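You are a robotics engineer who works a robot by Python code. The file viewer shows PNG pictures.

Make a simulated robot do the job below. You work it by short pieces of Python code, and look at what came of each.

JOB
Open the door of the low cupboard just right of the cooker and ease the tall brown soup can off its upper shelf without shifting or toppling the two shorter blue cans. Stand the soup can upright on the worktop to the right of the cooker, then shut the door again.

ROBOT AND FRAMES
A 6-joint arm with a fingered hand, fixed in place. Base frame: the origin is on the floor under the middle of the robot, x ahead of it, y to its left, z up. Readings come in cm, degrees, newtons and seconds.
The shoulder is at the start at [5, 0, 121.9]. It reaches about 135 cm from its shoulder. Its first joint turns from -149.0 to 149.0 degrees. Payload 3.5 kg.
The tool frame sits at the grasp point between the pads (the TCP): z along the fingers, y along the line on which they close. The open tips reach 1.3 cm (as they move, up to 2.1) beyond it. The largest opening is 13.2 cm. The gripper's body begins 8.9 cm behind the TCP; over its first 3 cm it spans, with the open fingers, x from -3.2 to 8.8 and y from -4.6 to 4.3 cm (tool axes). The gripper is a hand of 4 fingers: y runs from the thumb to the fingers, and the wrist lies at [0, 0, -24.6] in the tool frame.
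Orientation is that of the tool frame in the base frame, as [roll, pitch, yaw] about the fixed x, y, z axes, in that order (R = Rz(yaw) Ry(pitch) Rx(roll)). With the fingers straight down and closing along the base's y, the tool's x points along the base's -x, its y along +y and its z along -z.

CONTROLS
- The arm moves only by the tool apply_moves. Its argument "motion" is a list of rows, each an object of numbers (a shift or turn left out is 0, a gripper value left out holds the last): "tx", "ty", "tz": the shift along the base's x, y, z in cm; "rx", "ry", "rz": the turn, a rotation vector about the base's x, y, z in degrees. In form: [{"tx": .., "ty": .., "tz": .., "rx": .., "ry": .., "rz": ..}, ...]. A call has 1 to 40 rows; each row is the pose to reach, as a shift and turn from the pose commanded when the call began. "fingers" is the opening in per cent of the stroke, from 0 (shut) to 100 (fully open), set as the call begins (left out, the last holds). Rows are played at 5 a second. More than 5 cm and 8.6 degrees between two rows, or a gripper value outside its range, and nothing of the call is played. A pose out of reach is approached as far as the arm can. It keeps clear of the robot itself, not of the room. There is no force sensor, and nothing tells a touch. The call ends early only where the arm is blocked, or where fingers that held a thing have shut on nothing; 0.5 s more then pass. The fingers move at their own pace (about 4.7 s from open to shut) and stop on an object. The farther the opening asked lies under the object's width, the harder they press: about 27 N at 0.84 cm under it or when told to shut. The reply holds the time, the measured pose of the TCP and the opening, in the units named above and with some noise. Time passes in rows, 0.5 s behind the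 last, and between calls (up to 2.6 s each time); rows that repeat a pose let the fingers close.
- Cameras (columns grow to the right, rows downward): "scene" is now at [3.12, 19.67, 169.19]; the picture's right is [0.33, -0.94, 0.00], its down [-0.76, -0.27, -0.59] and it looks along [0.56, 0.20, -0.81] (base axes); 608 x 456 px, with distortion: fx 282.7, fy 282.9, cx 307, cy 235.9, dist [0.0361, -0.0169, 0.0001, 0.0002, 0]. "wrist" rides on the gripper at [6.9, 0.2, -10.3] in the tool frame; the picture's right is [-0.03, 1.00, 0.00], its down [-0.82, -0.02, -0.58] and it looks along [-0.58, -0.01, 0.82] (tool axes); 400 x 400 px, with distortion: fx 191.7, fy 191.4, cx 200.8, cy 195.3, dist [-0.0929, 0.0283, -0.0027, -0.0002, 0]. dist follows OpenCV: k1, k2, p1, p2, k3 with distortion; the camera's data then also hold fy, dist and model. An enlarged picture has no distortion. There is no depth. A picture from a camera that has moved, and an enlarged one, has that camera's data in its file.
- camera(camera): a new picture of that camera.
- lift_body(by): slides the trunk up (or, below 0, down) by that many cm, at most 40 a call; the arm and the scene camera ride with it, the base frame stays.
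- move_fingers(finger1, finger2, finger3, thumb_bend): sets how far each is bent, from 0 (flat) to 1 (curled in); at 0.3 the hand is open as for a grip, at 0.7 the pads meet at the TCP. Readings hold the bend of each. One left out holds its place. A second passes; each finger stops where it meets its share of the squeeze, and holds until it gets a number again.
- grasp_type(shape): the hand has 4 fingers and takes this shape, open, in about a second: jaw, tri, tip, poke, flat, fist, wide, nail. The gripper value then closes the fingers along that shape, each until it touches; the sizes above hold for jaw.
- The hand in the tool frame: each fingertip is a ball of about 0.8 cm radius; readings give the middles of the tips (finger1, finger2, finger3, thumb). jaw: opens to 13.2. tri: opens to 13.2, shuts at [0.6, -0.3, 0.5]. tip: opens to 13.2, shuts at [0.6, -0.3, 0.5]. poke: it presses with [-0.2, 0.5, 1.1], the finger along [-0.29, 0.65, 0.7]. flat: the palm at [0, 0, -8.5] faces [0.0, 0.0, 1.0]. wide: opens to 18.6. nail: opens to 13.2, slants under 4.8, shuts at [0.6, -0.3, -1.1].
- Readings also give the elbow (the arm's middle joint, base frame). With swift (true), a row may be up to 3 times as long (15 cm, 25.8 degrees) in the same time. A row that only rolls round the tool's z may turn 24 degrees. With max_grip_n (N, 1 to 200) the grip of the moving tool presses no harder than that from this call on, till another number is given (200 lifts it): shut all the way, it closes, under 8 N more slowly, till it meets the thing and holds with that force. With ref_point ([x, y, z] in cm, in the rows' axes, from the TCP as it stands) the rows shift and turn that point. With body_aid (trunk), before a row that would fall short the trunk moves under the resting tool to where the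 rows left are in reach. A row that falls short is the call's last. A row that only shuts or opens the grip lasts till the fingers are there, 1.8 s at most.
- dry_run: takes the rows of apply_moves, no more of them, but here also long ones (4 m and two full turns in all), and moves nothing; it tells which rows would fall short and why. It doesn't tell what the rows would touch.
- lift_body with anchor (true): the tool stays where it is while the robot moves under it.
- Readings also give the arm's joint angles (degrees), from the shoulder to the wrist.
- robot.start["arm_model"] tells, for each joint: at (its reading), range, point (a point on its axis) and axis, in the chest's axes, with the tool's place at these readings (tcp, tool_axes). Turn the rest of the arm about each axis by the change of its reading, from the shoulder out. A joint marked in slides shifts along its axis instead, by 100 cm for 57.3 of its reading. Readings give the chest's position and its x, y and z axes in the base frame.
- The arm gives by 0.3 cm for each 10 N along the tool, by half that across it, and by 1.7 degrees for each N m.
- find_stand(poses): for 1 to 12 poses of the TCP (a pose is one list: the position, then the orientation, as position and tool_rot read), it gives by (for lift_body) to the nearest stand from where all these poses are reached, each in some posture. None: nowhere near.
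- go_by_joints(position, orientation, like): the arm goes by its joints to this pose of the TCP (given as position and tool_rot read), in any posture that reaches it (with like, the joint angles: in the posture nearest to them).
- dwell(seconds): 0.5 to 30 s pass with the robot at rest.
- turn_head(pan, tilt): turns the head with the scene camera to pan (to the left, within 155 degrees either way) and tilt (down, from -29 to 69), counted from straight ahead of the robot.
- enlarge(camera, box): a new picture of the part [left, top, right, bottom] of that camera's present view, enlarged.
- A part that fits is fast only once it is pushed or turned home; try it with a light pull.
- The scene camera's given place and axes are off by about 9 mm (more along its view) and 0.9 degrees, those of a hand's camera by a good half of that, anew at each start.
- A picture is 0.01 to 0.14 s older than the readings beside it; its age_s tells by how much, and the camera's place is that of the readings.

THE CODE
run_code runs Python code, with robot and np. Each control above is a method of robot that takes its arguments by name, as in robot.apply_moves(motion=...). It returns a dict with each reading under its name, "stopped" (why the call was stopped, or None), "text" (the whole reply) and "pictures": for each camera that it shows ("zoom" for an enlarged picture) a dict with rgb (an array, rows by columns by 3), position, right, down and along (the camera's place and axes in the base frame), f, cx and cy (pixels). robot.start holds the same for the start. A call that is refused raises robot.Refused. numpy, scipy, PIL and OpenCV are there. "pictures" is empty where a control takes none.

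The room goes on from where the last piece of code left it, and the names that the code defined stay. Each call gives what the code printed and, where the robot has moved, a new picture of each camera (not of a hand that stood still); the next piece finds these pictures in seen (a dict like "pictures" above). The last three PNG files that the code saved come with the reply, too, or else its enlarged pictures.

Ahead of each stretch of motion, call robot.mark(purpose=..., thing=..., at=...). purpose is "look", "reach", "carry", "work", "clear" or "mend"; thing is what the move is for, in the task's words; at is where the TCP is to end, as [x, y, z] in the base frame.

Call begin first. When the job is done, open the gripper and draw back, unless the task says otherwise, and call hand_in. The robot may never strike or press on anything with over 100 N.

Request:
begin()

```text
The code runs in /workdir/runs/start0.
t: 0.0
position: [78.98, -4.49, 97.28]
tool_rot: [-180.0, 0.1, -180.0]
grip_width: 13.22
shape: jaw
bend: [0.3, 0.3, 0.3, 0.3]
fingertips: [[1.72, 7.4, 0.48], [-1.79, 7.33, 0.53], [-1.75, -7.39, 0.46], [1.82, -7.43, 0.44]]
joint angles: [3.4, 0.0, 7.0, 8.0, 0.0, -90.0, -93.4]
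elbow: [68.88, -3.76, 121.72]
trunk travel left (down, up): [-88.4, 8.6]
chest position: [0.02, -0.01, 121.9]
chest axes: [[1.0, 0.0, 0.0], [0.0, 1.0, 0.0], [0.0, 0.0, 1.0]]
head pan, tilt: [19.3, 53.8]
at 0 s; pictures: scene, wrist
```

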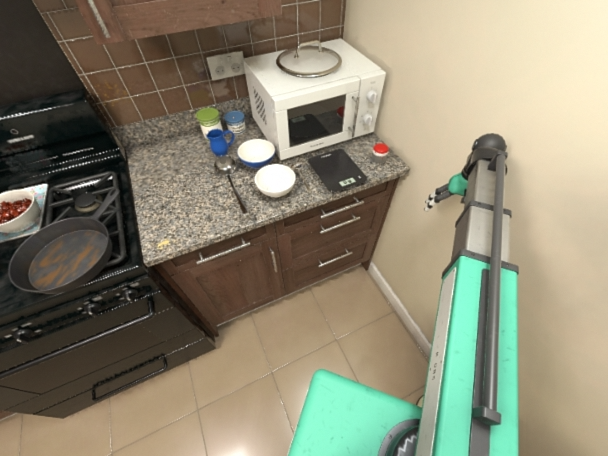

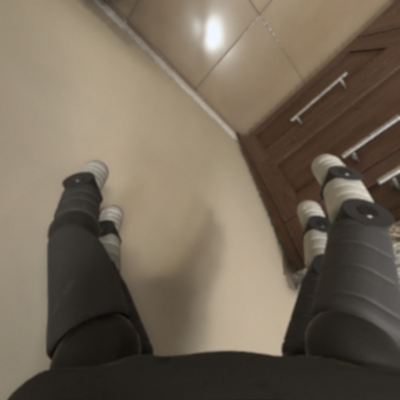

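```python
import json
for k,v in robot.start.items():
    if k not in('pictures',): print(k, v)
for c,p in robot.start['pictures'].items():
    print(c,{k:v for k,v in p.items() if k!='rgb'})
r=robot.enlarge(camera='scene',box=[130,170,410,380])
print({k:v for k,v in r['pictures']['zoom'].items() if k!='rgb'}, r['pictures']['zoom']['rgb'].shape)
r=robot.enlarge(camera='scene',box=[100,60,420,300])
print(dir(robot))
```

```text
stopped None
text t: 0.0
position: [78.98, -4.49, 97.28]
tool_rot: [-180.0, 0.1, -180.0]
grip_width: 13.22
shape: jaw
bend: [0.3, 0.3, 0.3, 0.3]
fingertips: [[1.72, 7.4, 0.48], [-1.79, 7.33, 0.53], [-1.75, -7.39, 0.46], [1.82, -7.43, 0.44]]
joint angles: [3.4, 0.0, 7.0, 8.0, 0.0, -90.0, -93.4]
elbow: [68.88, -3.76, 121.72]
trunk travel left (down, up): [-88.4, 8.6]
chest position: [0.02, -0.01, 121.9]
chest axes: [[1.0, 0.0, 0.0], [0.0, 1.0, 0.0], [0.0, 0.0, 1.0]]
head pan, tilt: [19.3, 53.8]
t 0.0
position [78.98, -4.49, 97.28]
tool_rot [-180.0, 0.1, -180.0]
grip_width 13.22
shape jaw
bend [0.3, 0.3, 0.3, 0.3]
fingertips [[1.72, 7.4, 0.48], [-1.79, 7.33, 0.53], [-1.75, -7.39, 0.46], [1.82, -7.43, 0.44]]
joint angles [3.4, 0.0, 7.0, 8.0, 0.0, -90.0, -93.4]
elbow [68.88, -3.76, 121.72]
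trunk travel left (down, up) [-88.4, 8.6]
chest position [0.02, -0.01, 121.9]
chest axes [[1.0, 0.0, 0.0], [0.0, 1.0, 0.0], [0.0, 0.0, 1.0]]
head pan, tilt [19.3, 53.8]
arm_model {'at': [3.39, 0.01, 6.96, 7.96, -0.01, -90.0, -93.39], 'range': [[-147.0, 147.0], [0.0, 0.0], [0.0, 18.0], [0.0, 18.0], [-164.0, 164.0], [-115.0, 115.0], [-172.0, 172.0]], 'point': [[5.0, 0.0, -11.0], [5.0, 0.0, 0.0], [53.06, -2.85, 0.0], [68.92, -3.79, 0.0], [68.92, -3.79, 0.0], [78.9, -4.38, 0.0], [78.9, -4.38, -6.5]], 'axis': [[0.0, 0.0, -1.0], [0.0, 0.0, 0.0], [0.9983, -0.0592, 0.0], [0.9983, -0.0592, 0.0], [0.9983, -0.0592, 0.0], [-0.0592, -0.9982, 0.0001], [0.0, -0.0001, -1.0]], 'slides': [False, False, True, True, False, False, False], 'tcp': [78.9, -4.38, -24.63], 'tool_axes': [[-1.0, 0.0, 0.0], [0.0, 1.0, -0.0001], [0.0, -0.0001, -1.0]]}
scene {'position': array([  3.12,  19.67, 169.19]), 'right': array([ 0.3306, -0.9438,  0.    ]), 'down': array([-0.762 , -0.2669, -0.59  ]), 'along': array([ 0.5568,  0.195 , -0.8074]), 'f': 282.7, 'cx': 307.0, 'cy': 235.9, 'fy': 282.9, 'dist': array([ 0.0361, -0.0169,  0.0001,  0.0002,  0.    ]), 'model': 'radial', 'age_s': 0.098}
wrist {'position': array([ 71.94,  -4.13, 107.54]), 'right': array([2.590e-02, 9.997e-01, 2.000e-04]), 'down': array([ 0.8162, -0.0212,  0.5775]), 'along': array([ 0.5773, -0.0148, -0.8164]), 'f': 191.7, 'cx': 200.8, 'cy': 195.3, 'fy': 191.4, 'dist': array([-0.0929,  0.0283, -0.0027, -0.0002,  0.    ]), 'model': 'radial', 'age_s': 0.081}
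{'position': array([  3.12,  19.67, 169.19]), 'right': array([ 0.3306, -0.9438,  0.    ]), 'down': array([-0.762 , -0.2669, -0.59  ]), 'along': array([ 0.5568,  0.195 , -0.8074]), 'f': 616.2, 'cx': 382.9, 'cy': 143.1, 'age_s': 0.098} (454, 608, 3)
['Refused', '__class__', '__delattr__', '__dict__', '__dir__', '__doc__', '__eq__', '__firstlineno__', '__format__', '__ge__', '__getattr__', '__getattribute__', '__getstate__', '__gt__', '__hash__', '__init__', '__init_subclass__', '__le__', '__lt__', '__module__', '__ne__', '__new__', '__reduce__', '__reduce_ex__', '__repr__', '__setattr__', '__sizeof__', '__static_attributes__', '__str__', '__subclasshook__', '__weakref__', '_answer', '_n', 'start']
at 0 s; pictures: 002_zoom.png, 003_zoom.png
```

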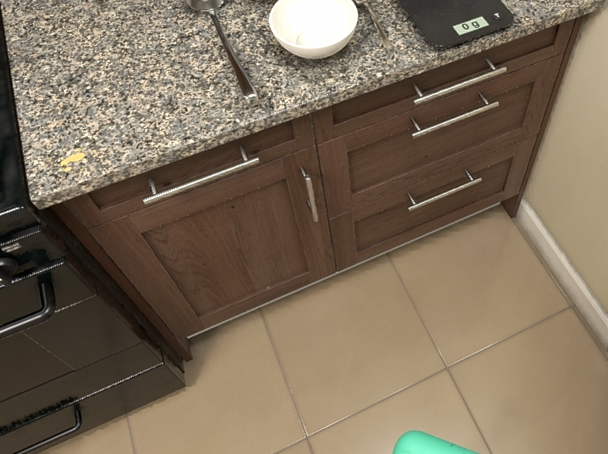

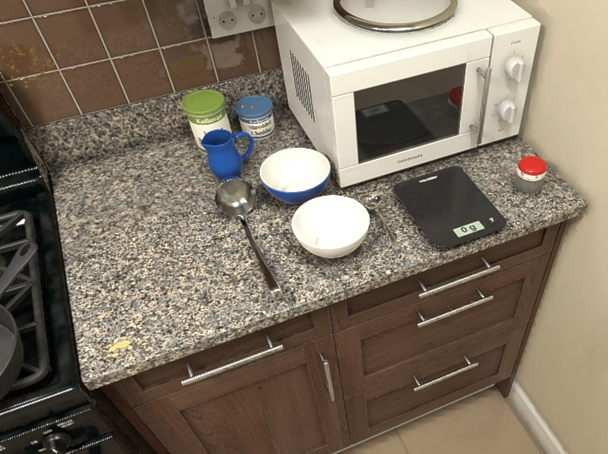

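```python
import cv2
from PIL import Image, ImageDraw
from scipy.spatial.transform import Rotation as Rot
np.set_printoptions(precision=2,suppress=True,linewidth=150)
def ray(p,u,v):
    if p.get('dist') is not None:
        K=np.array([[p['f'],0,p['cx']],[0,p.get('fy',p['f']),p['cy']],[0,0,1]])
        x,y=cv2.undistortPoints(np.array([[[u,v]]],float),K,np.array(p['dist'],float))[0,0]
    else:
        x,y=(u-p['cx'])/p['f'],(v-p['cy'])/p['f']
    d=np.array(p['along'])+x*np.array(p['right'])+y*np.array(p['down'])
    return np.array(p['position'],float),d/np.linalg.norm(d)
def onz(p,u,v,z):
    o,d=ray(p,u,v); return o+d*(z-o[2])/d[2]
def onplane(p,u,v,p0,n):
    o,d=ray(p,u,v); return o+d*np.dot(np.array(p0)-o,n)/np.dot(d,n)
def proj(p,P):
    P=np.atleast_2d(np.array(P,float))-p['position']
    c=np.stack([P@p['right'],P@p['down'],P@p['along']],1)
    K=np.array([[p['f'],0,p['cx']],[0,p.get('fy',p['f']),p['cy']],[0,0,1]])
    d=np.array(p['dist'],float) if p.get('dist') is not None else np.zeros(5)
    return cv2.projectPoints(c,np.zeros(3),np.zeros(3),K,d)[0][:,0]
def tri(*rays):
    A=np.zeros((3,3));b=np.zeros(3)
    for o,d in rays:
        M=np.eye(3)-np.outer(d,d);A+=M;b+=M@o
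    P=np.linalg.solve(A,b)
    return P,[round(float(np.linalg.norm(np.cross(P-o,d))),2) for o,d in rays]
def zoom(cam,box): return robot.enlarge(camera=cam,box=box)['pictures']['zoom']
S0=robot.start['pictures']['scene'];W0=robot.start['pictures']['wrist']
Z1=zoom('scene',[130,170,410,380])
for n,uv in dict(footL=(188,360),footR=(513,217),t1=(262,311),t2=(388,255),t3=(305,437),t4=(447,368),t5=(572,306),t6=(130,415),cook=(185,386)).items():
    print(n,onz(Z1,*uv,0))
for z in (85,90,92):
  print(z,[onz(S0,*uv,z) for uv in [(145,263),(409,168),(127,150)]])
Z2=zoom('scene',[235,215,315,305])
Z3=zoom('scene',[135,235,255,355])
Z4=zoom('wrist',[220,0,400,300])
```

```text
footL [33.79 86.27  0.  ]
footR [106.24  12.68   0.  ]
t1 [52.8 73.4  0. ]
t2 [81.03 45.33  0.  ]
t3 [26.67 48.73  0.  ]
t4 [54.91 19.57  0.  ]
t5 [83.35 -9.34  0.  ]
t6 [16.57 93.29  0.  ]
cook [27.56 83.59  0.  ]
85 [array([32.08, 88.45, 85.  ]), array([111.36,   9.6 ,  85.  ]), array([ 80.21, 135.59,  85.  ])]
90 [array([30.36, 84.36, 90.  ]), array([104.93,  10.2 ,  90.  ]), array([ 75.63, 128.7 ,  90.  ])]
92 [array([29.67, 82.73, 92.  ]), array([102.36,  10.44,  92.  ]), array([ 73.8 , 125.95,  92.  ])]
at 0 s; pictures: 005_zoom.png, 006_zoom.png, 007_zoom.png
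```

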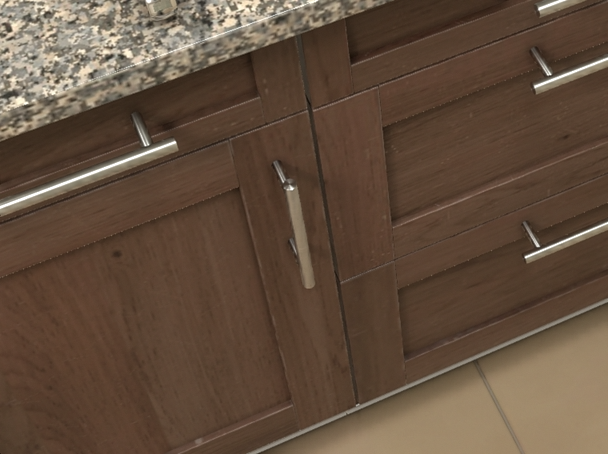

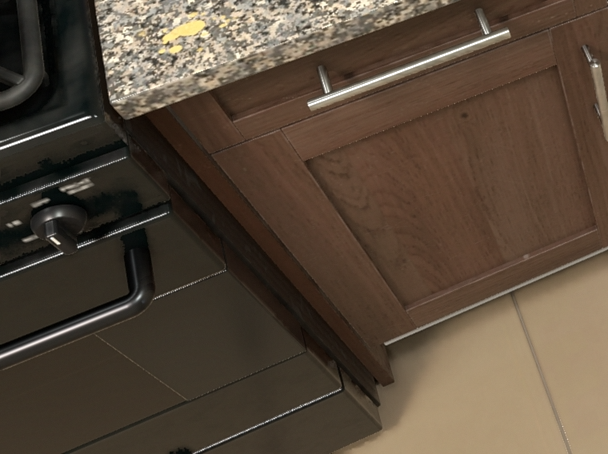

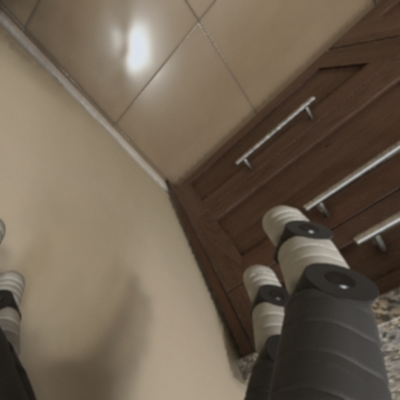

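```python
a=np.radians(-45.0)
RB=np.array([[np.cos(a),-np.sin(a),0],[np.sin(a),np.cos(a),0],[0,0,1]])  # room->base
def rm(P): return np.array(P,float)@RB
def bs(P): return np.array(P,float)@RB.T
Nn=RB[:,1];Uu=RB[:,0]
def onN(p,u,v,n): return rm(onplane(p,u,v,Nn*n,Nn))
for n in (82.5,84.5):
    print(n)
    for nm,(p,uv) in dict(doorTL=(Z3,(212,154)),doorBL=(Z3,(385,342)),doorTR=(Z2,(308,110)),doorBR=(Z2,(356,405)),post1=(Z2,(276,162)),post2=(Z2,(291,241)),carcL=(Z3,(150,113)),foot=(Z3,(393,383)),footl=(Z3,(382,386)),drp1=(Z1,(409,195)),drp2=(Z1,(467,172))).items():
        print(' ',nm,onN(p,*uv,n))
    print('  bar',onN(Z2,290,184,n-3.3),onN(Z2,309,287,n-3.3))
print('low drawer bar L',[ (rm(x[0]),x[1]) for x in [tri(ray(Z1,409,208),ray(Z4,315,98))]])
print('low drawer bar R',[ (rm(x[0]),x[1]) for x in [tri(ray(Z1,481,179),ray(Z4,236,163))]])
print('tile',[ (rm(x[0]),x[1]) for x in [tri(ray(Z1,447,368),ray(Z4,199,22))]])
print('tile',rm(onz(Z4,199,22,0)),rm(onz(Z1,447,368,0)))
print('tile',rm(onz(Z4,117,123,0)),rm(onz(Z1,572,306,0)))
print('tile',rm(onz(Z4,256,110,0)),rm(onz(Z1,388,255,0)))
print('cooker',rm(onz(Z1,185,386,0)))
print('base corner', [rm(onz(S0,318,370,z)) for z in (15,20,25,30)])
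print('tcp',rm(robot.start['position']))
Z5=zoom('scene',[0,230,230,430])
Z6=zoom('scene',[260,330,480,456])
```

```text
82.5
  doorTL [-34.99  82.5   76.46]
  doorBL [-32.78  82.5   19.65]
  doorTR [ 6.21 82.5  76.1 ]
  doorBR [ 6.6  82.5  19.36]
  post1 [ 2.84 82.5  70.77]
  post2 [ 2.83 82.5  58.04]
  carcL [-36.92  82.5   85.69]
  foot [-35.44  82.5    4.75]
  footl [-36.94  82.5    5.44]
  drp1 [27.15 82.5  43.3 ]
  drp2 [43.19 82.5  42.71]
  bar [ 2.91 79.2  71.96] [ 2.94 79.2  54.84]
84.5
  doorTL [-35.69  84.5   73.67]
  doorBL [-33.42  84.5   15.14]
  doorTR [ 6.74 84.5  73.29]
  doorBR [ 7.15 84.5  14.85]
  post1 [ 3.28 84.5  67.81]
  post2 [ 3.27 84.5  54.69]
  carcL [-37.68  84.5   83.17]
  foot [-36.16  84.5   -0.21]
  footl [-37.7   84.5    0.51]
  drp1 [28.32 84.5  39.5 ]
  drp2 [44.84 84.5  38.9 ]
  bar [ 3.37 81.2  68.88] [ 3.4  81.2  51.22]
low drawer bar L [(array([25.28, 79.34, 44.33]), [0.47, 0.47])]
low drawer bar R [(array([44.57, 78.91, 44.35]), [0.43, 0.43])]
tile [(array([24.13, 52.73,  3.03]), [0.74, 0.74])]
tile [23.01 53.59  0.  ] [24.99 52.67  0.  ]
tile [62.51 53.74  0.  ] [65.54 52.33  0.  ]
tile [22.35 89.68  0.  ] [25.24 89.36  0.  ]
cooker [-39.62  78.6    0.  ]
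base corner [array([ 6.18, 40.63, 15.  ]), array([ 5.6 , 39.84, 20.  ]), array([ 5.02, 39.04, 25.  ]), array([ 4.44, 38.25, 30.  ])]
tcp [59.02 52.67 97.28]
at 0 s; pictures: 008_zoom.png, 009_zoom.png
```

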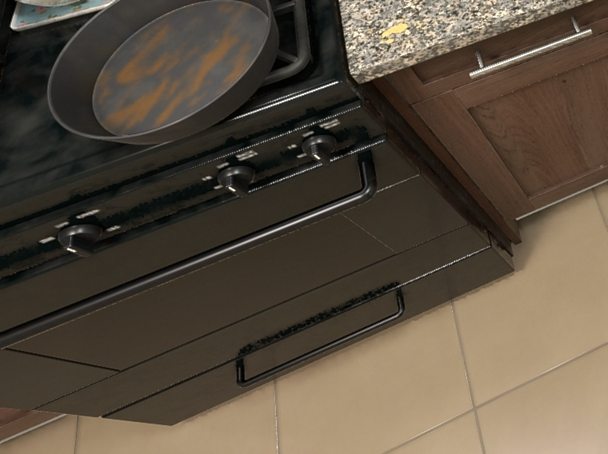

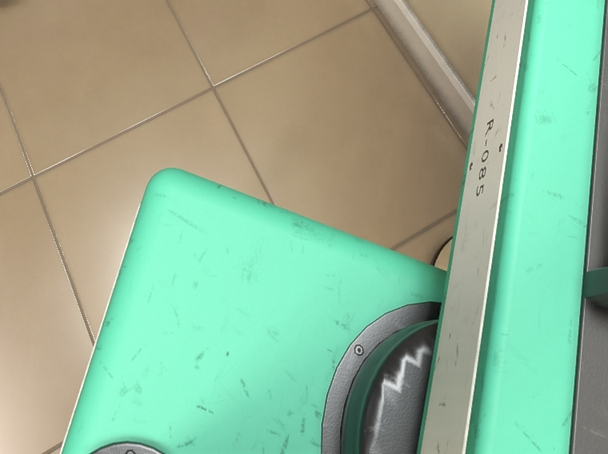

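```python
def Rtool(phi,pitch=0,roll=0):
    # room heading phi (deg from U), pitch down, camera (tool x) on top; returns base-frame matrix
    p,t=np.radians(phi),np.radians(pitch)
    z=np.array([np.cos(p)*np.cos(t),np.sin(p)*np.cos(t),-np.sin(t)])
    x=np.array([np.cos(p)*np.sin(t),np.sin(p)*np.sin(t),np.cos(t)])
    return RB@np.stack([x,np.cross(z,x),z],1)@Rot.from_euler('z',roll,degrees=True).as_matrix()
def rpy(R): return [float(v) for v in Rot.from_matrix(R).as_euler('xyz',degrees=True)]
def R_of(e): return Rot.from_euler('xyz',e,degrees=True).as_matrix()
import warnings; warnings.filterwarnings('ignore')
SH=rm([5,0,0])
def armcfg(P,phi,pitch=0):
    w=np.array(P,float)-24.63*rm(Rtool(phi,pitch)[:,2]); d=w[:2]-SH[:2]
    ang=np.degrees(np.arctan2(d[1],d[0]))%360
    return dict(w=w.round(1),r=round(float(np.hypot(*d)),1),ang=round(float(ang),1),bend=round(float(ang-phi),1))
for P,phi in [((3,71.5,63),60),((3,79.5,63),80),((-10.5,53.8,63),45),((-10.5,53.8,63),60),((-31.65,45,63),48)]:
    print(P,phi,armcfg(P,phi),robot.find_stand(poses=[list(bs(P))+rpy(Rtool(phi))])['text'])
for dz in (-3,-6,-10,-30):
    print(dz,robot.dry_run(motion=[dict(tz=dz)])['text'])
print(rpy(Rtool(60)))
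```

```text
(3, 71.5, 63) 60 {'w': array([-9.3, 50.2, 63. ]), 'r': 48.4, 'ang': 105.4, 'bend': 45.4} by: None
(3, 79.5, 63) 80 {'w': array([-1.3, 55.2, 63. ]), 'r': 51.9, 'ang': 95.3, 'bend': 15.3} by: None
(-10.5, 53.8, 63) 45 {'w': array([-27.9,  36.4,  63. ]), 'r': 45.5, 'ang': 133.8, 'bend': 88.8} by: None
(-10.5, 53.8, 63) 60 {'w': array([-22.8,  32.5,  63. ]), 'r': 39.1, 'ang': 132.3, 'bend': 72.3} by: None
(-31.65, 45, 63) 48 {'w': array([-48.1,  26.7,  63. ]), 'r': 56.6, 'ang': 155.9, 'bend': 107.9} by: None
-3 would fall short: row 1 (row 1: the arm can't take that pose from this posture; short by 3.0 cm and 0.0 degrees; no clear posture reaches the last pose from here; with body_aid the robot looks for a place from which the rows are in reach)
fingertips at the last pose, as now bent (base frame): [[77.1, 3.0, 93.8], [80.7, 3.0, 93.8], [80.7, -11.8, 93.8], [77.1, -11.8, 93.8]]
-6 would fall short: row 1 (row 1: the arm can't take that pose from this posture; short by 6.0 cm and 0.0 degrees; no clear posture reaches the last pose from here; with body_aid the robot looks for a place from which the rows are in reach)
fingertips at the last pose, as now bent (base frame): [[77.1, 3.0, 90.8], [80.7, 3.0, 90.8], [80.7, -11.8, 90.8], [77.1, -11.8, 90.8]]
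-10 would fall short: row 1 (row 1: the arm can't take that pose from this posture; short by 10.0 cm and 0.0 degrees; the last pose is in reach with the trunk moved by -10.0 cm; with body_aid the robot looks for a place from which the rows are in reach)
fingertips at the last pose, as now bent (base frame): [[77.1, 3.0, 86.8], [80.7, 3.0, 86.8], [80.7, -11.8, 86.8], [77.1, -11.8, 86.8]]
-30 would fall short: row 1 (row 1: the arm can't take that pose from this posture; short by 30.0 cm and 0.0 degrees; the last pose is in reach with the trunk moved by -30.0 cm; with body_aid the robot looks for a place from which the rows are in reach)
fingertips at the last pose, as now bent (base frame): [[77.1, 3.0, 66.8], [80.7, 3.0, 66.8], [80.7, -11.8, 66.8], [77.1, -11.8, 66.8]]
[-165.0, -90.0, 0.0]
at 0 s; pictures: scene, wrist
```

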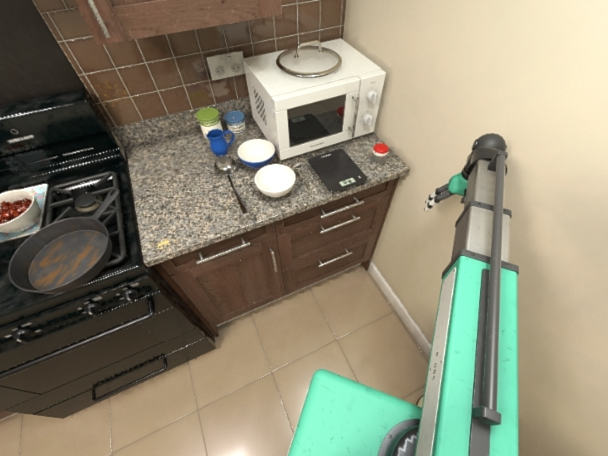

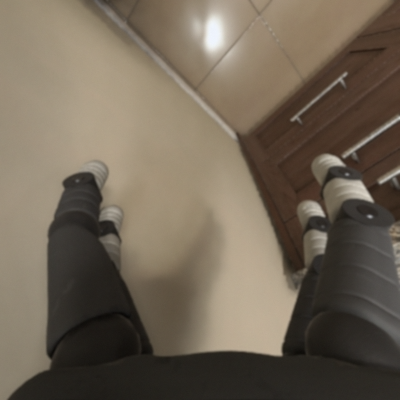

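```python
for z in (121.9,61.9):
  for P,phi in [((3,71.5),60),((3,73),55),((3,79.5),70),((-10.5,53.8),36),((-18.9,48.4),42),((-31.65,45),48)]:
    P=(*P,z)
    print(P,phi,armcfg(P,phi),robot.find_stand(poses=[[float(v) for v in bs(P)]+rpy(Rtool(phi))])['text'])
cur=dict(P=np.array(robot.start['position']),R=R_of(robot.start['tool_rot']))
def row(P,R,cur):
    d=bs(P)-cur['P']; rv=Rot.from_matrix(R@cur['R'].T).as_rotvec(degrees=True)
    return dict(zip(['tx','ty','tz','rx','ry','rz'],[float(v) for v in (*d,*rv)]))
print(robot.dry_run(motion=[row((3,71.5,121.9),Rtool(58),cur)])['text'])
AM=robot.start['arm_model']
def fk(q,h=121.9):
    P=np.array(AM['tcp']);R=np.array(AM['tool_axes']).T
    for i in reversed(range(7)):
        dq=q[i]-AM['at'][i];ax=np.array(AM['axis'][i])
        if not ax.any(): continue
        ax=ax/np.linalg.norm(ax)
        if AM['slides'][i]: P=P+ax*dq*100/57.3
        else:
            M=Rot.from_rotvec(ax*np.radians(dq)).as_matrix();pt=np.array(AM['point'][i]);P=pt+M@(P-pt);R=M@R
    return P+[0,0,h],R
P,R=fk([-60.4,0,.1,.1,90,45.4,0]);print(rm(P),R,Rtool(60))
```

```text
(3, 71.5, 121.9) 60 {'w': array([ -9.3,  50.2, 121.9]), 'r': 48.4, 'ang': 105.4, 'bend': 45.4} by: None
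(3, 73, 121.9) 55 {'w': array([-11.1,  52.8, 121.9]), 'r': 51.4, 'ang': 106.6, 'bend': 51.6} by: 0.0
(3, 79.5, 121.9) 70 {'w': array([ -5.4,  56.4, 121.9]), 'r': 53.6, 'ang': 99.6, 'bend': 29.6} by: 0.0
(-10.5, 53.8, 121.9) 36 {'w': array([-30.4,  39.3, 121.9]), 'r': 49.3, 'ang': 133.5, 'bend': 97.5} by: 0.0
(-18.9, 48.4, 121.9) 42 {'w': array([-37.2,  31.9, 121.9]), 'r': 49.7, 'ang': 145.1, 'bend': 103.1} by: None
(-31.65, 45, 121.9) 48 {'w': array([-48.1,  26.7, 121.9]), 'r': 56.6, 'ang': 155.9, 'bend': 107.9} by: None
(3, 71.5, 61.9) 60 {'w': array([-9.3, 50.2, 61.9]), 'r': 48.4, 'ang': 105.4, 'bend': 45.4} by: None
(3, 73, 61.9) 55 {'w': array([-11.1,  52.8,  61.9]), 'r': 51.4, 'ang': 106.6, 'bend': 51.6} by: -60.0
(3, 79.5, 61.9) 70 {'w': array([-5.4, 56.4, 61.9]), 'r': 53.6, 'ang': 99.6, 'bend': 29.6} by: -60.0
(-10.5, 53.8, 61.9) 36 {'w': array([-30.4,  39.3,  61.9]), 'r': 49.3, 'ang': 133.5, 'bend': 97.5} by: -60.0
(-18.9, 48.4, 61.9) 42 {'w': array([-37.2,  31.9,  61.9]), 'r': 49.7, 'ang': 145.1, 'bend': 103.1} by: None
(-31.65, 45, 61.9) 48 {'w': array([-48.1,  26.7,  61.9]), 'r': 56.6, 'ang': 155.9, 'bend': 107.9} by: None
would fall short: row 1 (row 1: the arm can't take that pose from this posture; short by 63.8 cm and 170.0 degrees; another posture of the arm reaches the last pose; with body_aid the robot looks for a place from which the rows are in reach)
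fingertips at the last pose, as now bent (base frame): [[54.7, 41.4, 123.7], [54.8, 41.4, 120.1], [51.4, 55.9, 120.1], [51.4, 55.9, 123.7]]
[  3.02  71.47 121.9 ] [[ 0.    0.26  0.97]
 [ 0.   -0.97  0.26]
 [ 1.    0.   -0.  ]] [[ 0.    0.26  0.97]
 [ 0.   -0.97  0.26]
 [ 1.    0.    0.  ]]
at 0 s; pictures: scene, wrist
```

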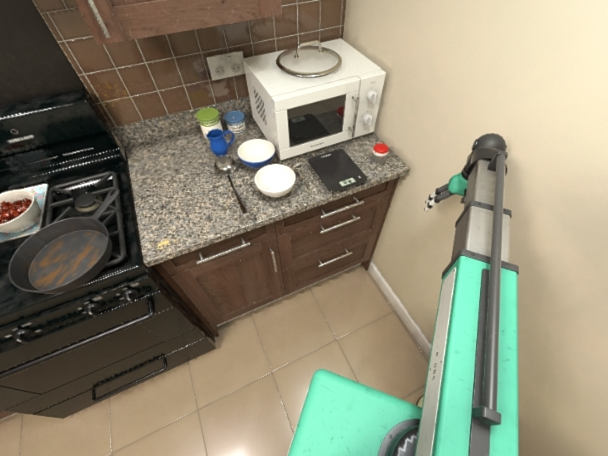

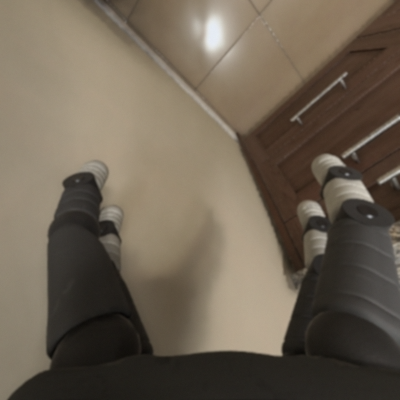

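```python
def pose_from(ang,r,bend,z=61.9,pitch=0):
    w=np.array([SH[0]+r*np.cos(np.radians(ang)),SH[1]+r*np.sin(np.radians(ang)),z])
    R=Rtool(ang-bend,pitch);return w+24.63*rm(R[:,2]),R
def fs(P,R): return robot.find_stand(poses=[[float(v) for v in bs(P)]+rpy(R)])['by']
print('ang',[(a_,fs(*pose_from(a_,55,60))) for a_ in (130,135,138,141,144,147,150,155,160,170)])
print('bend',[(b,fs(*pose_from(120,55,b))) for b in (95,100,103,106,109,112,114)])
print('r',[(r_,fs(*pose_from(120,r_,60))) for r_ in (47.5,48,48.2,48.5,48.8,49,49.5)])
print('z',[(z,fs(*pose_from(110,55,30,z))) for z in (61.9,63,64.4,66.9,56.9,51.9,46.9,41.9,36.9)])
```

```text
ang [(130, -60.0), (135, -60.0), (138, -60.0), (141, -60.0), (144, -60.0), (147, None), (150, None), (155, None), (160, None), (170, None)]
bend [(95, -60.0), (100, -60.0), (103, -60.0), (106, -60.0), (109, -60.0), (112, -60.0), (114, -60.0)]
r [(47.5, None), (48, None), (48.2, None), (48.5, None), (48.8, -60.0), (49, -60.0), (49.5, -60.0)]
z [(61.9, -60.0), (63, None), (64.4, None), (66.9, None), (56.9, None), (51.9, -70.0), (46.9, None), (41.9, -80.0), (36.9, None)]
at 0 s; pictures: scene, wrist
```

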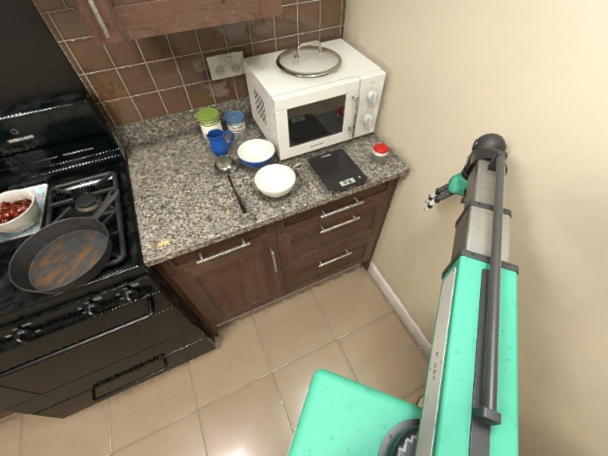

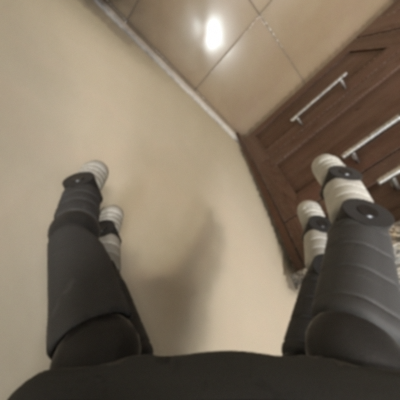

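```python
def sm(s): s=np.clip(s,0,1); return s*s*(3-2*s)
def ease(s,k=0.2):
    s=np.clip(s,0,1); v=1/(1-k)
    return np.where(s<k,v*s*s/(2*k),np.where(s>1-k,1-v*(1-s)**2/(2*k),v*(s-k/2)))
def steps(rows):
    Ps=[np.zeros(3)]+[np.array([r['tx'],r['ty'],r['tz']]) for r in rows]
    Rs=[Rot.identity()]+[Rot.from_rotvec([r['rx'],r['ry'],r['rz']],degrees=True) for r in rows]
    return max(np.linalg.norm(b-a) for a,b in zip(Ps,Ps[1:])),max(np.degrees((b*a.inv()).magnitude()) for a,b in zip(Rs,Rs[1:]))
q0=np.array(AM['at']); P0,R0=fk(q0); cur=dict(P=P0,R=R0)
q1=np.array([-(107-45),0,.45,.45,90,45,0])
rows=[];n=32
for i in range(1,n+1):
    s=float(ease(i/n,.15)); q=q0+(q1-q0)*s
    s2=float(ease(i/n/.62,.2)); q[4]=q0[4]+(q1[4]-q0[4])*s2; q[6]=q0[6]+(q1[6]-q0[6])*s
    P,R=fk(q); rows.append(row(rm(P),R,cur))
    if i%4==0: print(rm(P),q)
print(steps(rows))
print(robot.dry_run(motion=rows)['text'])
```

```text
[53.3  61.28 98.01] [ -0.62   0.01   6.56   7.5   11.42 -81.73 -87.67]
[ 39.6   76.51 103.86] [-10.07   0.01   5.62   6.41  34.11 -62.21 -74.16]
[ 26.73  85.04 112.82] [-19.69   0.01   4.66   5.31  56.79 -42.35 -60.43]
[ 17.49  87.44 120.18] [-29.3    0.01   3.71   4.21  79.46 -22.5  -46.7 ]
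[ 11.18  85.99 121.9 ] [-38.92   0.     2.75   3.1   90.    -2.65 -32.96]
[  5.99  81.96 121.9 ] [-48.54   0.     1.79   2.    90.    17.21 -19.23]
[  1.97  75.84 121.9 ] [-57.99   0.     0.85   0.91  90.    36.73  -5.72]
[  0.61  72.68 121.9 ] [-62.     0.     0.45   0.45  90.    45.     0.  ]
(np.float64(5.502908143436677), np.float64(9.196843145829874))
every row is in reach
fingertips at the last pose, as now bent (base frame): [[54.5, 44.0, 123.7], [54.5, 44.0, 120.1], [50.1, 58.2, 120.1], [50.1, 58.2, 123.7]]
at 0 s; pictures: scene, wrist
```

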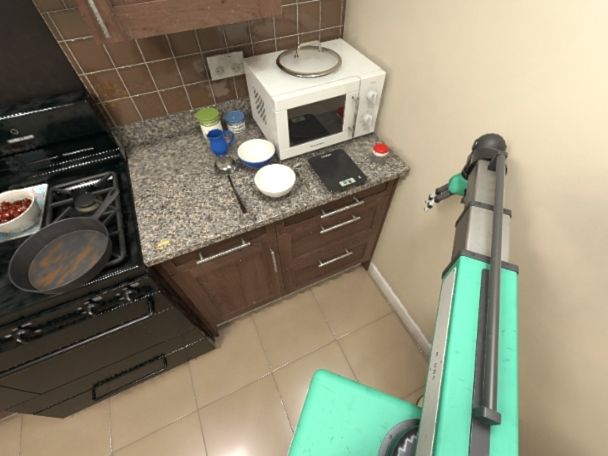

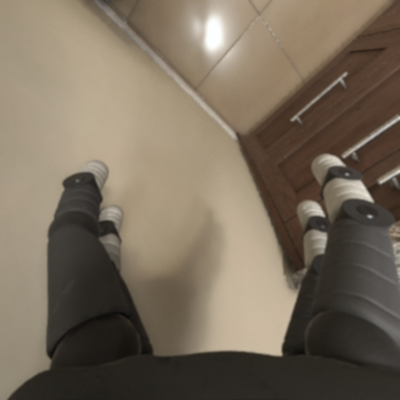

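```python
def resample(f,cur,dp=4.2,dr=7.5,k=0.15,nmin=2):
    # f(s)->(room P, base R); even pace with soft start and stop
    ss=np.linspace(0,1,401);po=[f(s) for s in ss]
    c=[0]
    for (a_,A),(b_,B) in zip(po,po[1:]):
        c.append(c[-1]+max(np.linalg.norm(b_-a_)/dp,np.degrees(Rot.from_matrix(B@A.T).magnitude())/dr,1e-9))
    c=np.array(c);n=max(nmin,int(np.ceil(c[-1]/(1-k))))
    return [row(*f(float(np.interp(ease(i/n,k)*c[-1],c,ss))),cur) for i in range(1,n+1)]
def show(r):
    global last
    last=r
    R=R_of(r['tool_rot']);z=rm(R[:,2])
    print('t',r['t'],'stopped',r['stopped'],'P',rm(r['position']),'phi %.1f pitch %.1f'%(np.degrees(np.arctan2(z[1],z[0])),-np.degrees(np.arcsin(z[2]))),'x',rm(R[:,0]),'grip',r['grip_width'],'q',r['joint angles'],'chest',r['chest position'][2])
def play(rows,**kw):
    r=robot.apply_moves(motion=rows,**kw);l=rows[-1]
    if r['stopped'] is None:
        cur['P']=cur['P']+[l.get(k,0) for k in('tx','ty','tz')]
        cur['R']=Rot.from_rotvec([l.get(k,0) for k in('rx','ry','rz')],degrees=True).as_matrix()@cur['R']
    else:
        print(r['text']);cur['P']=np.array(r['position']);cur['R']=R_of(r['tool_rot'])
    show(r);return r
def lift(by):
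    r=robot.lift_body(by=float(by));cur['P']=cur['P']+[0,0,by];show(r)
    if r['stopped']: print(r['text'])
    return r
q1=np.array([-(107-45),0,.35,.35,90,50,0])
def f(s):
    q=q0+(q1-q0)*s
    s2=1-(1-min(s/.62,1))**1.5; q[4]=q0[4]+(q1[4]-q0[4])*s2
    s3=1-(1-min(s/.75,1))**2; q[2:4]=q0[2:4]+(q1[2:4]-q0[2:4])*s3
    P,R=fk(q);return rm(P),R
print([f(s)[0] for s in np.linspace(0,1,7)])
rows=resample(f,cur,4.6,8.2);print(len(rows),steps(rows))
d=robot.dry_run(motion=rows)['text'];print(d)
if d.startswith('every'):
    robot.mark(purpose='reach',thing='cupboard door handle',at=[float(v) for v in bs([3,79.5,63])])
    r=play(rows,fingers=40);print(r['text']);W1=r['pictures']['wrist'];S1=r['pictures']['scene']
```

```text
[array([58.89, 52.69, 97.27]), array([ 38.6 ,  69.88, 103.09]), array([ 23.71,  77.07, 113.89]), array([ 15.82,  78.11, 120.78]), array([ 11.17,  77.26, 121.9 ]), array([  6.96,  75.53, 121.9 ]), array([  2.57,  71.25, 121.9 ])]
28 (np.float64(4.527872830542252), np.float64(8.072505096158574))
every row is in reach
fingertips at the last pose, as now bent (base frame): [[54.2, 41.4, 123.7], [54.2, 41.4, 120.1], [51.2, 55.9, 120.1], [51.2, 55.9, 123.7]]
t 6.0 stopped None P [  2.48  71.21 121.81] phi 57.0 pitch 0.0 x [ 0. -0.  1.] grip 5.35 q [-62.0, 0.0, 0.1, 0.5, 90.0, 50.0, 0.1] chest 121.9
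t: 6.0
position: [52.11, 48.6, 121.81]
tool_rot: [-96.0, -89.9, -72.0]
grip_width: 5.35
shape: jaw
bend: [0.54, 0.54, 0.54, 0.54]
fingertips: [[1.75, 3.35, 0.54], [-1.8, 3.43, 0.46], [-1.85, -3.35, 0.49], [1.77, -3.38, 0.46]]
joint angles: [-62.0, 0.0, 0.1, 0.5, 90.0, 50.0, 0.1]
elbow: [23.36, 34.54, 121.89]
joints allow a turn about the tool's z of: [170.0, -170.0]
trunk travel left (down, up): [-88.4, 8.6]
chest position: [0.02, 0.0, 121.9]
chest axes: [[1.0, 0.0, 0.0], [0.0, 1.0, 0.0], [0.0, 0.0, 1.0]]
head pan, tilt: [19.3, 53.8]
Traceback (most recent call last):
  File "code8", line 38, in <module>
    r=play(rows,fingers=40);print(r['text']);W1=r['pictures']['wrist'];S1=r['pictures']['scene']
                                                ~~~~~~~~~~~~~^^^^^^^^^
KeyError: 'wrist'
at 6 s; pictures: scene, wrist
```

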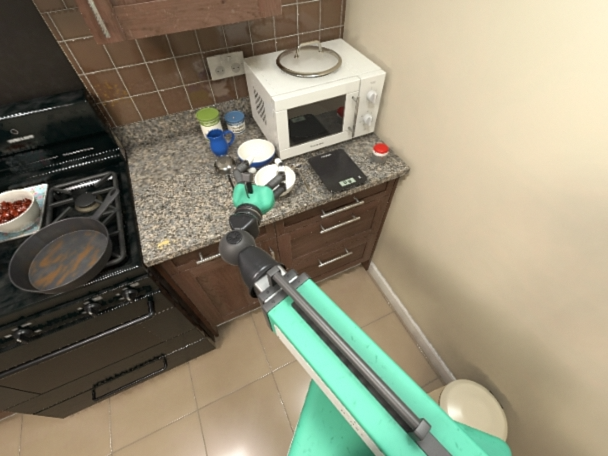

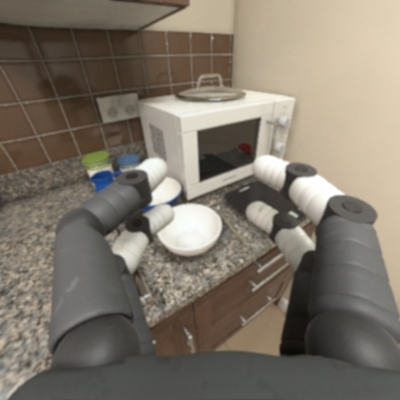

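```python
W1=seen['wrist'];S1=seen['scene']
for z in (0,30,45,65): print(z,rm(onz(S1,440,400,z)),rm(onz(S1,473,412,z)),rm(onz(S1,507,425,z)))
print('arm rear',rm(onz(S1,507,445,121.9)),rm(onz(S1,507,445,30)))
Zh=zoom('scene',[200,155,320,305])
Zb=zoom('scene',[380,340,540,456])
```

```text
0 [58.27  3.53  0.  ] [69.63 -7.58  0.  ] [ 80.61 -18.78   0.  ]
30 [45.86  5.76 30.  ] [55.2  -3.38 30.  ] [ 64.24 -12.59  30.  ]
45 [39.66  6.88 45.  ] [47.99 -1.28 45.  ] [56.05 -9.5  45.  ]
65 [31.38  8.37 65.  ] [38.38  1.52 65.  ] [45.14 -5.37 65.  ]
arm rear [ 12.3    4.77 121.9 ] [ 58.98 -17.3   30.  ]
at 6 s; pictures: 073_zoom.png, 074_zoom.png
```

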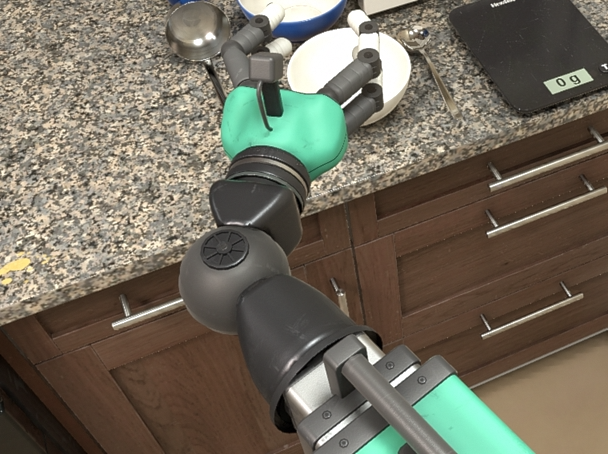

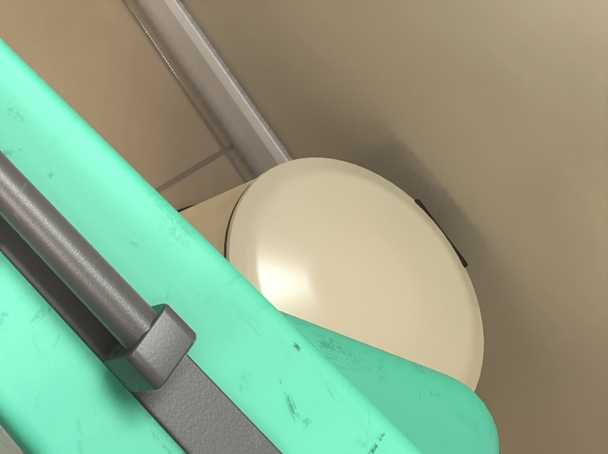

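```python
r=lift(-29)
Zc=zoom('wrist',[60,100,340,380])
Zd=zoom('scene',[60,90,440,340])
```

```text
t 9.7 stopped None P [ 2.65 71.17 93.  ] phi 57.0 pitch 0.1 x [0. 0. 1.] grip 5.35 q [-62.0, 0.0, 0.1, 0.5, 90.1, 50.0, -0.1] chest 93.1
at 10 s; pictures: scene, wrist, 076_zoom.png, 077_zoom.png
```

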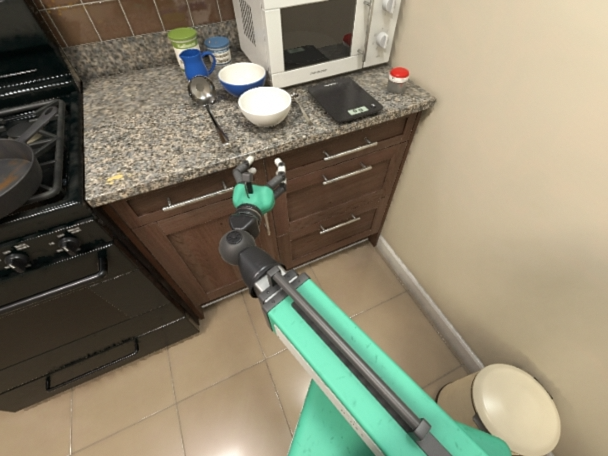

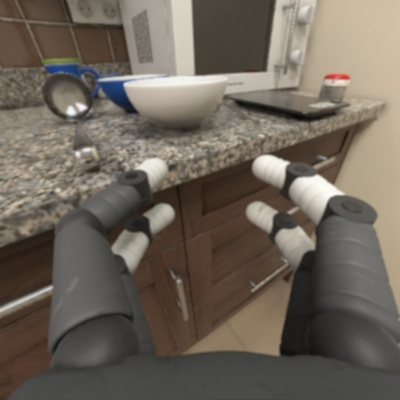

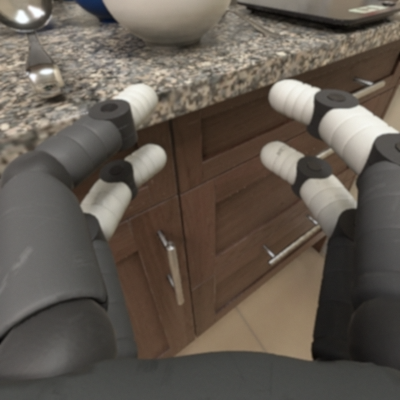

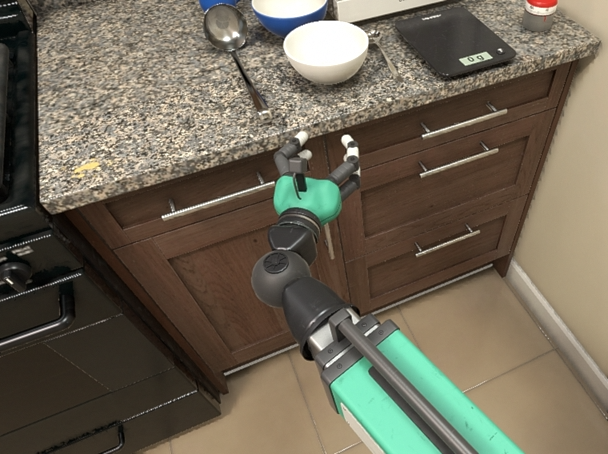

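```python
W2=seen['wrist'];S2=seen['scene']
def T(*a):
    P,e=tri(*[ray(*x) for x in a]);return rm(P),e
print('bar top',T((Z2,290,184),(Zc,170,246)))
print('bar bot',T((Z2,309,287),(Zc,181,304)),T((Z2,309,287),(Zd,332,258)))
print('post1',T((Z2,276,162),(Zc,159,233)))
print('doorTR',T((Z2,308,110),(Zc,178,196)))
print('doorTL',T((Z3,212,154),(Zd,113,250)))
print('doorBL',T((Z3,385,342),(Zd,223,371)))
print('drawer bar L',T((Z3,308,105),(Zd,163,217)))
print('low bar L',T((Z1,409,208),(Zd,416,254)),T((Z1,409,208),(Zc,270,263)),T((Z4,315,98),(Zc,270,263)))
print('yellow',T((Z1,72,158),(Zd,87,166)))
print('ladle end',T((Z1,252,98),(Zd,265,114)),T((Z1,252,98),(Zc,47,88)))
Pm=np.array(last['position']);Rm=R_of(last['tool_rot'])
tips=Pm+np.array(last['fingertips'])@Rm.T
print(proj(Zd,tips),proj(Zc,tips))
Ze=zoom('scene',[215,145,315,245])
Zf=zoom('wrist',[130,230,230,330])
print(proj(Ze,tips))
```

```text
bar top (array([ 2.78, 79.59, 70.99]), [0.33, 0.33])
bar bot (array([ 2.66, 78.83, 55.5 ]), [0.19, 0.19]) (array([ 2.89, 79.38, 54.55]), [0.09, 0.09])
post1 (array([ 4.72, 91.26, 57.19]), [0.35, 0.35])
doorTR (array([ 7.51, 86.98, 69.57]), [0.16, 0.16])
doorTL (array([-35.85,  84.62,  73.44]), [0.11, 0.11])
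doorBL (array([-33.68,  85.34,  13.26]), [0.0, 0.0])
drawer bar L (array([-24.69,  80.61,  81.06]), [0.02, 0.02])
low bar L (array([25.71, 79.89, 42.3 ]), [0.12, 0.12]) (array([26.04, 80.35, 40.77]), [0.3, 0.3]) (array([24.72, 79.85, 43.32]), [0.48, 0.48])
yellow (array([-31.42,  85.77,  91.08]), [0.01, 0.01])
ladle end (array([-2.87, 83.45, 93.19]), [0.12, 0.12]) (array([-3.01, 84.68, 91.65]), [0.44, 0.44])
[[344.14 139.96]
 [346.51 158.34]
 [304.74 154.83]
 [300.79 136.57]] [[277.33  86.1 ]
 [269.46 147.02]
 [145.52 149.87]
 [132.87  89.88]]
[[355.14  74.19]
 [361.8  125.89]
 [244.34 116.  ]
 [233.23  64.65]]
at 10 s; pictures: 079_zoom.png, 080_zoom.png
```

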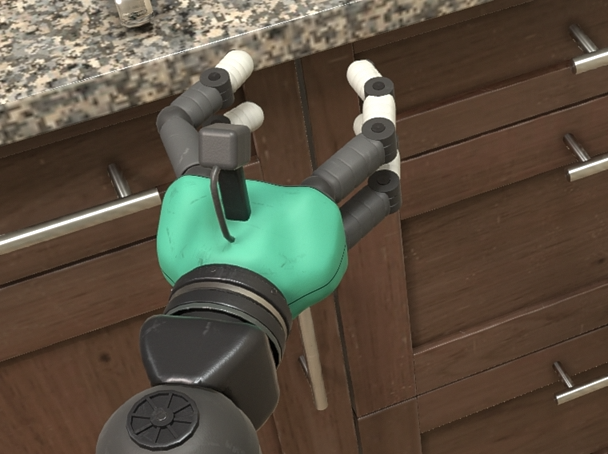

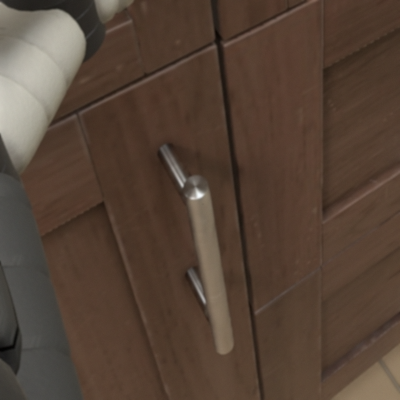

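```python
r=lift(-31)
Zg=zoom('wrist',[0,0,260,260])
Zi=zoom('scene',[180,110,320,230])
```

```text
t 13.7 stopped None P [ 2.41 71.2  61.93] phi 57.2 pitch 0.1 x [0. 0. 1.] grip 5.35 q [-62.0, 0.0, 0.1, 0.5, 90.1, 50.0, -0.1] chest 61.96
at 14 s; pictures: scene, wrist, 082_zoom.png, 083_zoom.png
```

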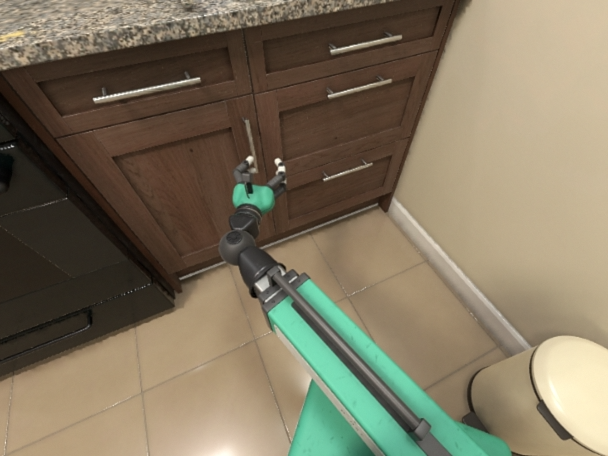

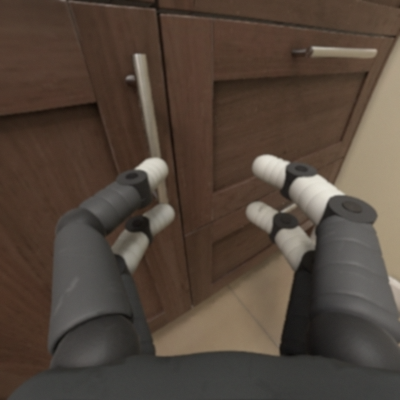

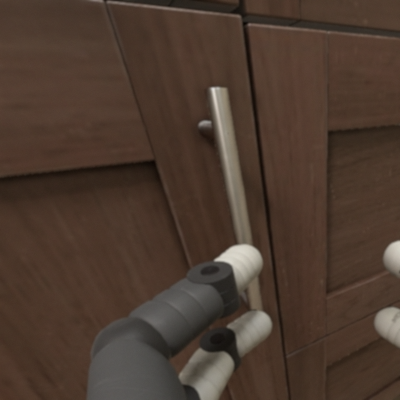

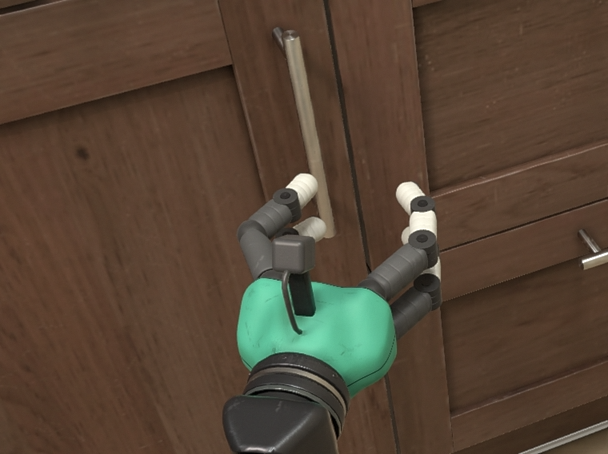

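```python
W3=seen['wrist'];S3=seen['scene']
print('bar top wrist',T((Zf,196,187),(Zg,218,88)))
print('bar top scene',T((Z2,290,184),(Zi,291,35)))
print('bar top mix',T((Zg,218,88),(Zi,291,35)))
print('post wrist',T((Zf,164,151),(Zg,203,127)))
print('post scene',T((Z2,276,163),(Zi,277,33)))
print('bar bot scene',T((Z2,309,285),(Zi,329,234)))
print('doorTR wrist',T((Zf,215,43),(Zg,241,15)))
print('stile top wrist',T((Zf,78,113),(Zg,106,1)))
Zj=zoom('scene',[0,60,260,310])
Zk=zoom('scene',[10,90,110,180])
Zl=zoom('scene',[200,60,300,150])
Pm=np.array(last['position']);Rm=R_of(last['tool_rot'])
tips=Pm+np.array(last['fingertips'])@Rm.T
print(proj(Zi,tips),proj(Zg,tips))
```

```text
bar top wrist (array([ 2.77, 80.09, 69.8 ]), [0.04, 0.04])
bar top scene (array([ 3.09, 80.81, 69.54]), [0.19, 0.19])
bar top mix (array([ 2.82, 80.39, 69.82]), [0.01, 0.01])
post wrist (array([ 2.61, 83.77, 67.98]), [0.1, 0.1])
post scene (array([ 3.05, 84.57, 67.63]), [0.23, 0.23])
bar bot scene (array([ 3.07, 80.42, 53.05]), [0.18, 0.18])
doorTR wrist (array([ 6.22, 84.04, 73.44]), [0.04, 0.04])
stile top wrist (array([-0.7 , 84.02, 73.34]), [0.08, 0.08])
[[399.6  195.16]
 [405.3  238.3 ]
 [307.08 230.25]
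 [297.66 187.42]] [[386.79 253.25]
 [378.99 318.27]
 [244.92 321.41]
 [230.55 257.36]]
at 14 s; pictures: 085_zoom.png, 086_zoom.png, 087_zoom.png
```

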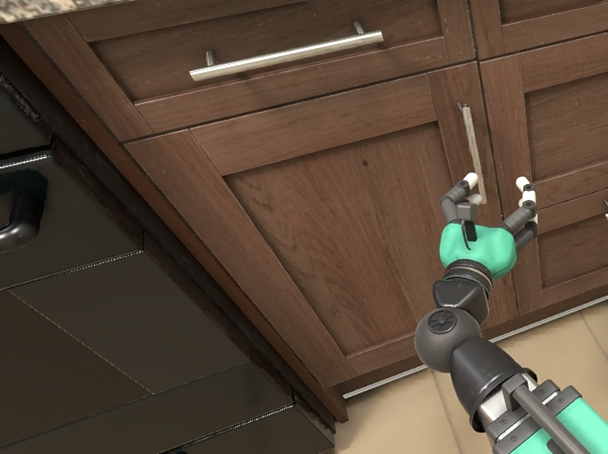

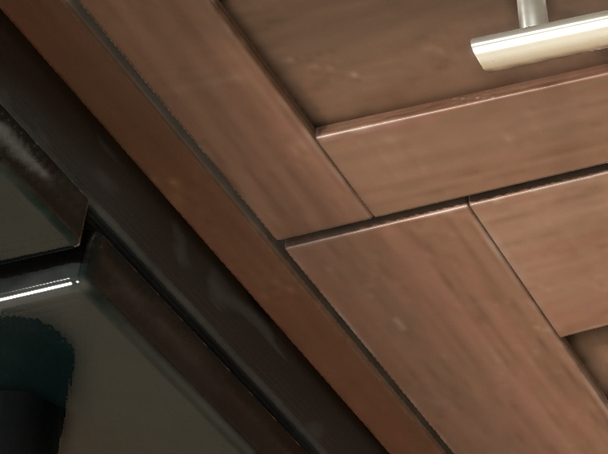

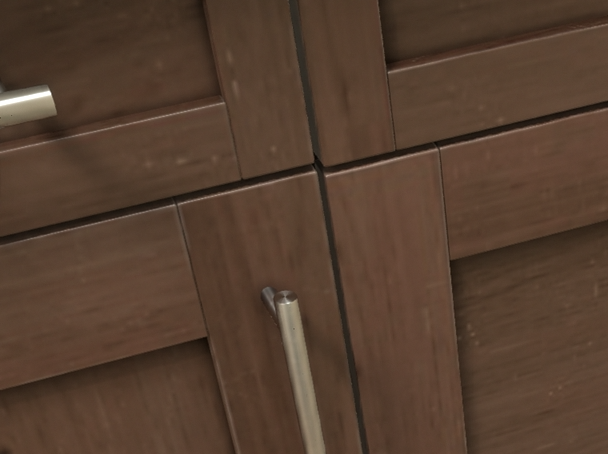

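```python
print('TL',T((Z3,212,154),(Zk,285,248)),rm(onz(Zk,285,248,73.3)))
print('TR',T((Z2,308,111),(Zl,317,170)),rm(onz(Zl,317,170,73.3)))
print('stile',rm(onz(Zk,468,205,73.3)),rm(onz(Zl,176,205,73.3)))
print('bar',rm(onz(Zl,286,297,69.7)))
print('BL',onN(Zj,328,388,84.4))
print('far right',rm(onz(S3,438,50,73.3)))
```

```text
TL (array([-36.04,  84.89,  73.03]), [0.21, 0.21]) [-36.05  84.29  73.3 ]
TR (array([ 6.53, 84.45, 73.29]), [0.18, 0.18]) [ 6.34 84.47 73.3 ]
stile [-29.23  84.3   73.3 ] [-0.68 84.31 73.3 ]
bar [ 2.84 80.64 69.7 ]
BL [-35.21  84.4   14.99]
far right [63.75 84.08 73.3 ]
at 14 s; pictures: none, as the robot has not moved
```

```python
def dirv(phi): return np.array([np.cos(np.radians(phi)),np.sin(np.radians(phi)),0])
def curphi():
    z=rm(cur['R'][:,2]);return float(np.degrees(np.arctan2(z[1],z[0])))
def mark(p,t,P): robot.mark(purpose=p,thing=t,at=[float(v) for v in bs(P)])
def go(f,dp=4.2,dr=7.5,k=.2,**kw):
    rows=resample(f,cur,dp,dr,k);d=robot.dry_run(motion=rows)['text']
    print(len(rows),np.round(steps(rows),1),d.split('\n')[0])
    if not d.startswith('every'): raise RuntimeError(d)
    return play(rows,**kw)
def line(P1,phi1):
    Pa=rm(cur['P']);pa=curphi();P1=np.array([P1[0],P1[1],Pa[2]])
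    return lambda s:(Pa+(P1-Pa)*s,Rtool(pa+(phi1-pa)*s))
zc=cur['P'][2];print(zc)
BAR=np.array([2.8,80.3,zc]);G=BAR+0.6*dirv(74)
mark('reach','cupboard door handle',G)
go(line(G,74),dp=1.8,dr=4)
Zm=zoom('wrist',[100,90,320,310])
Zn=zoom('scene',[190,110,290,200])
```

```text
61.9009723406171
7 [1.7 3. ] every row is in reach
t 15.5 stopped None P [ 2.97 80.82 61.96] phi 74.2 pitch 0.0 x [0. 0. 1.] grip 5.35 q [-52.8, 0.0, 1.6, 2.0, 90.2, 23.6, -0.3] chest 61.95
at 15 s; pictures: scene, wrist, 090_zoom.png, 091_zoom.png
```

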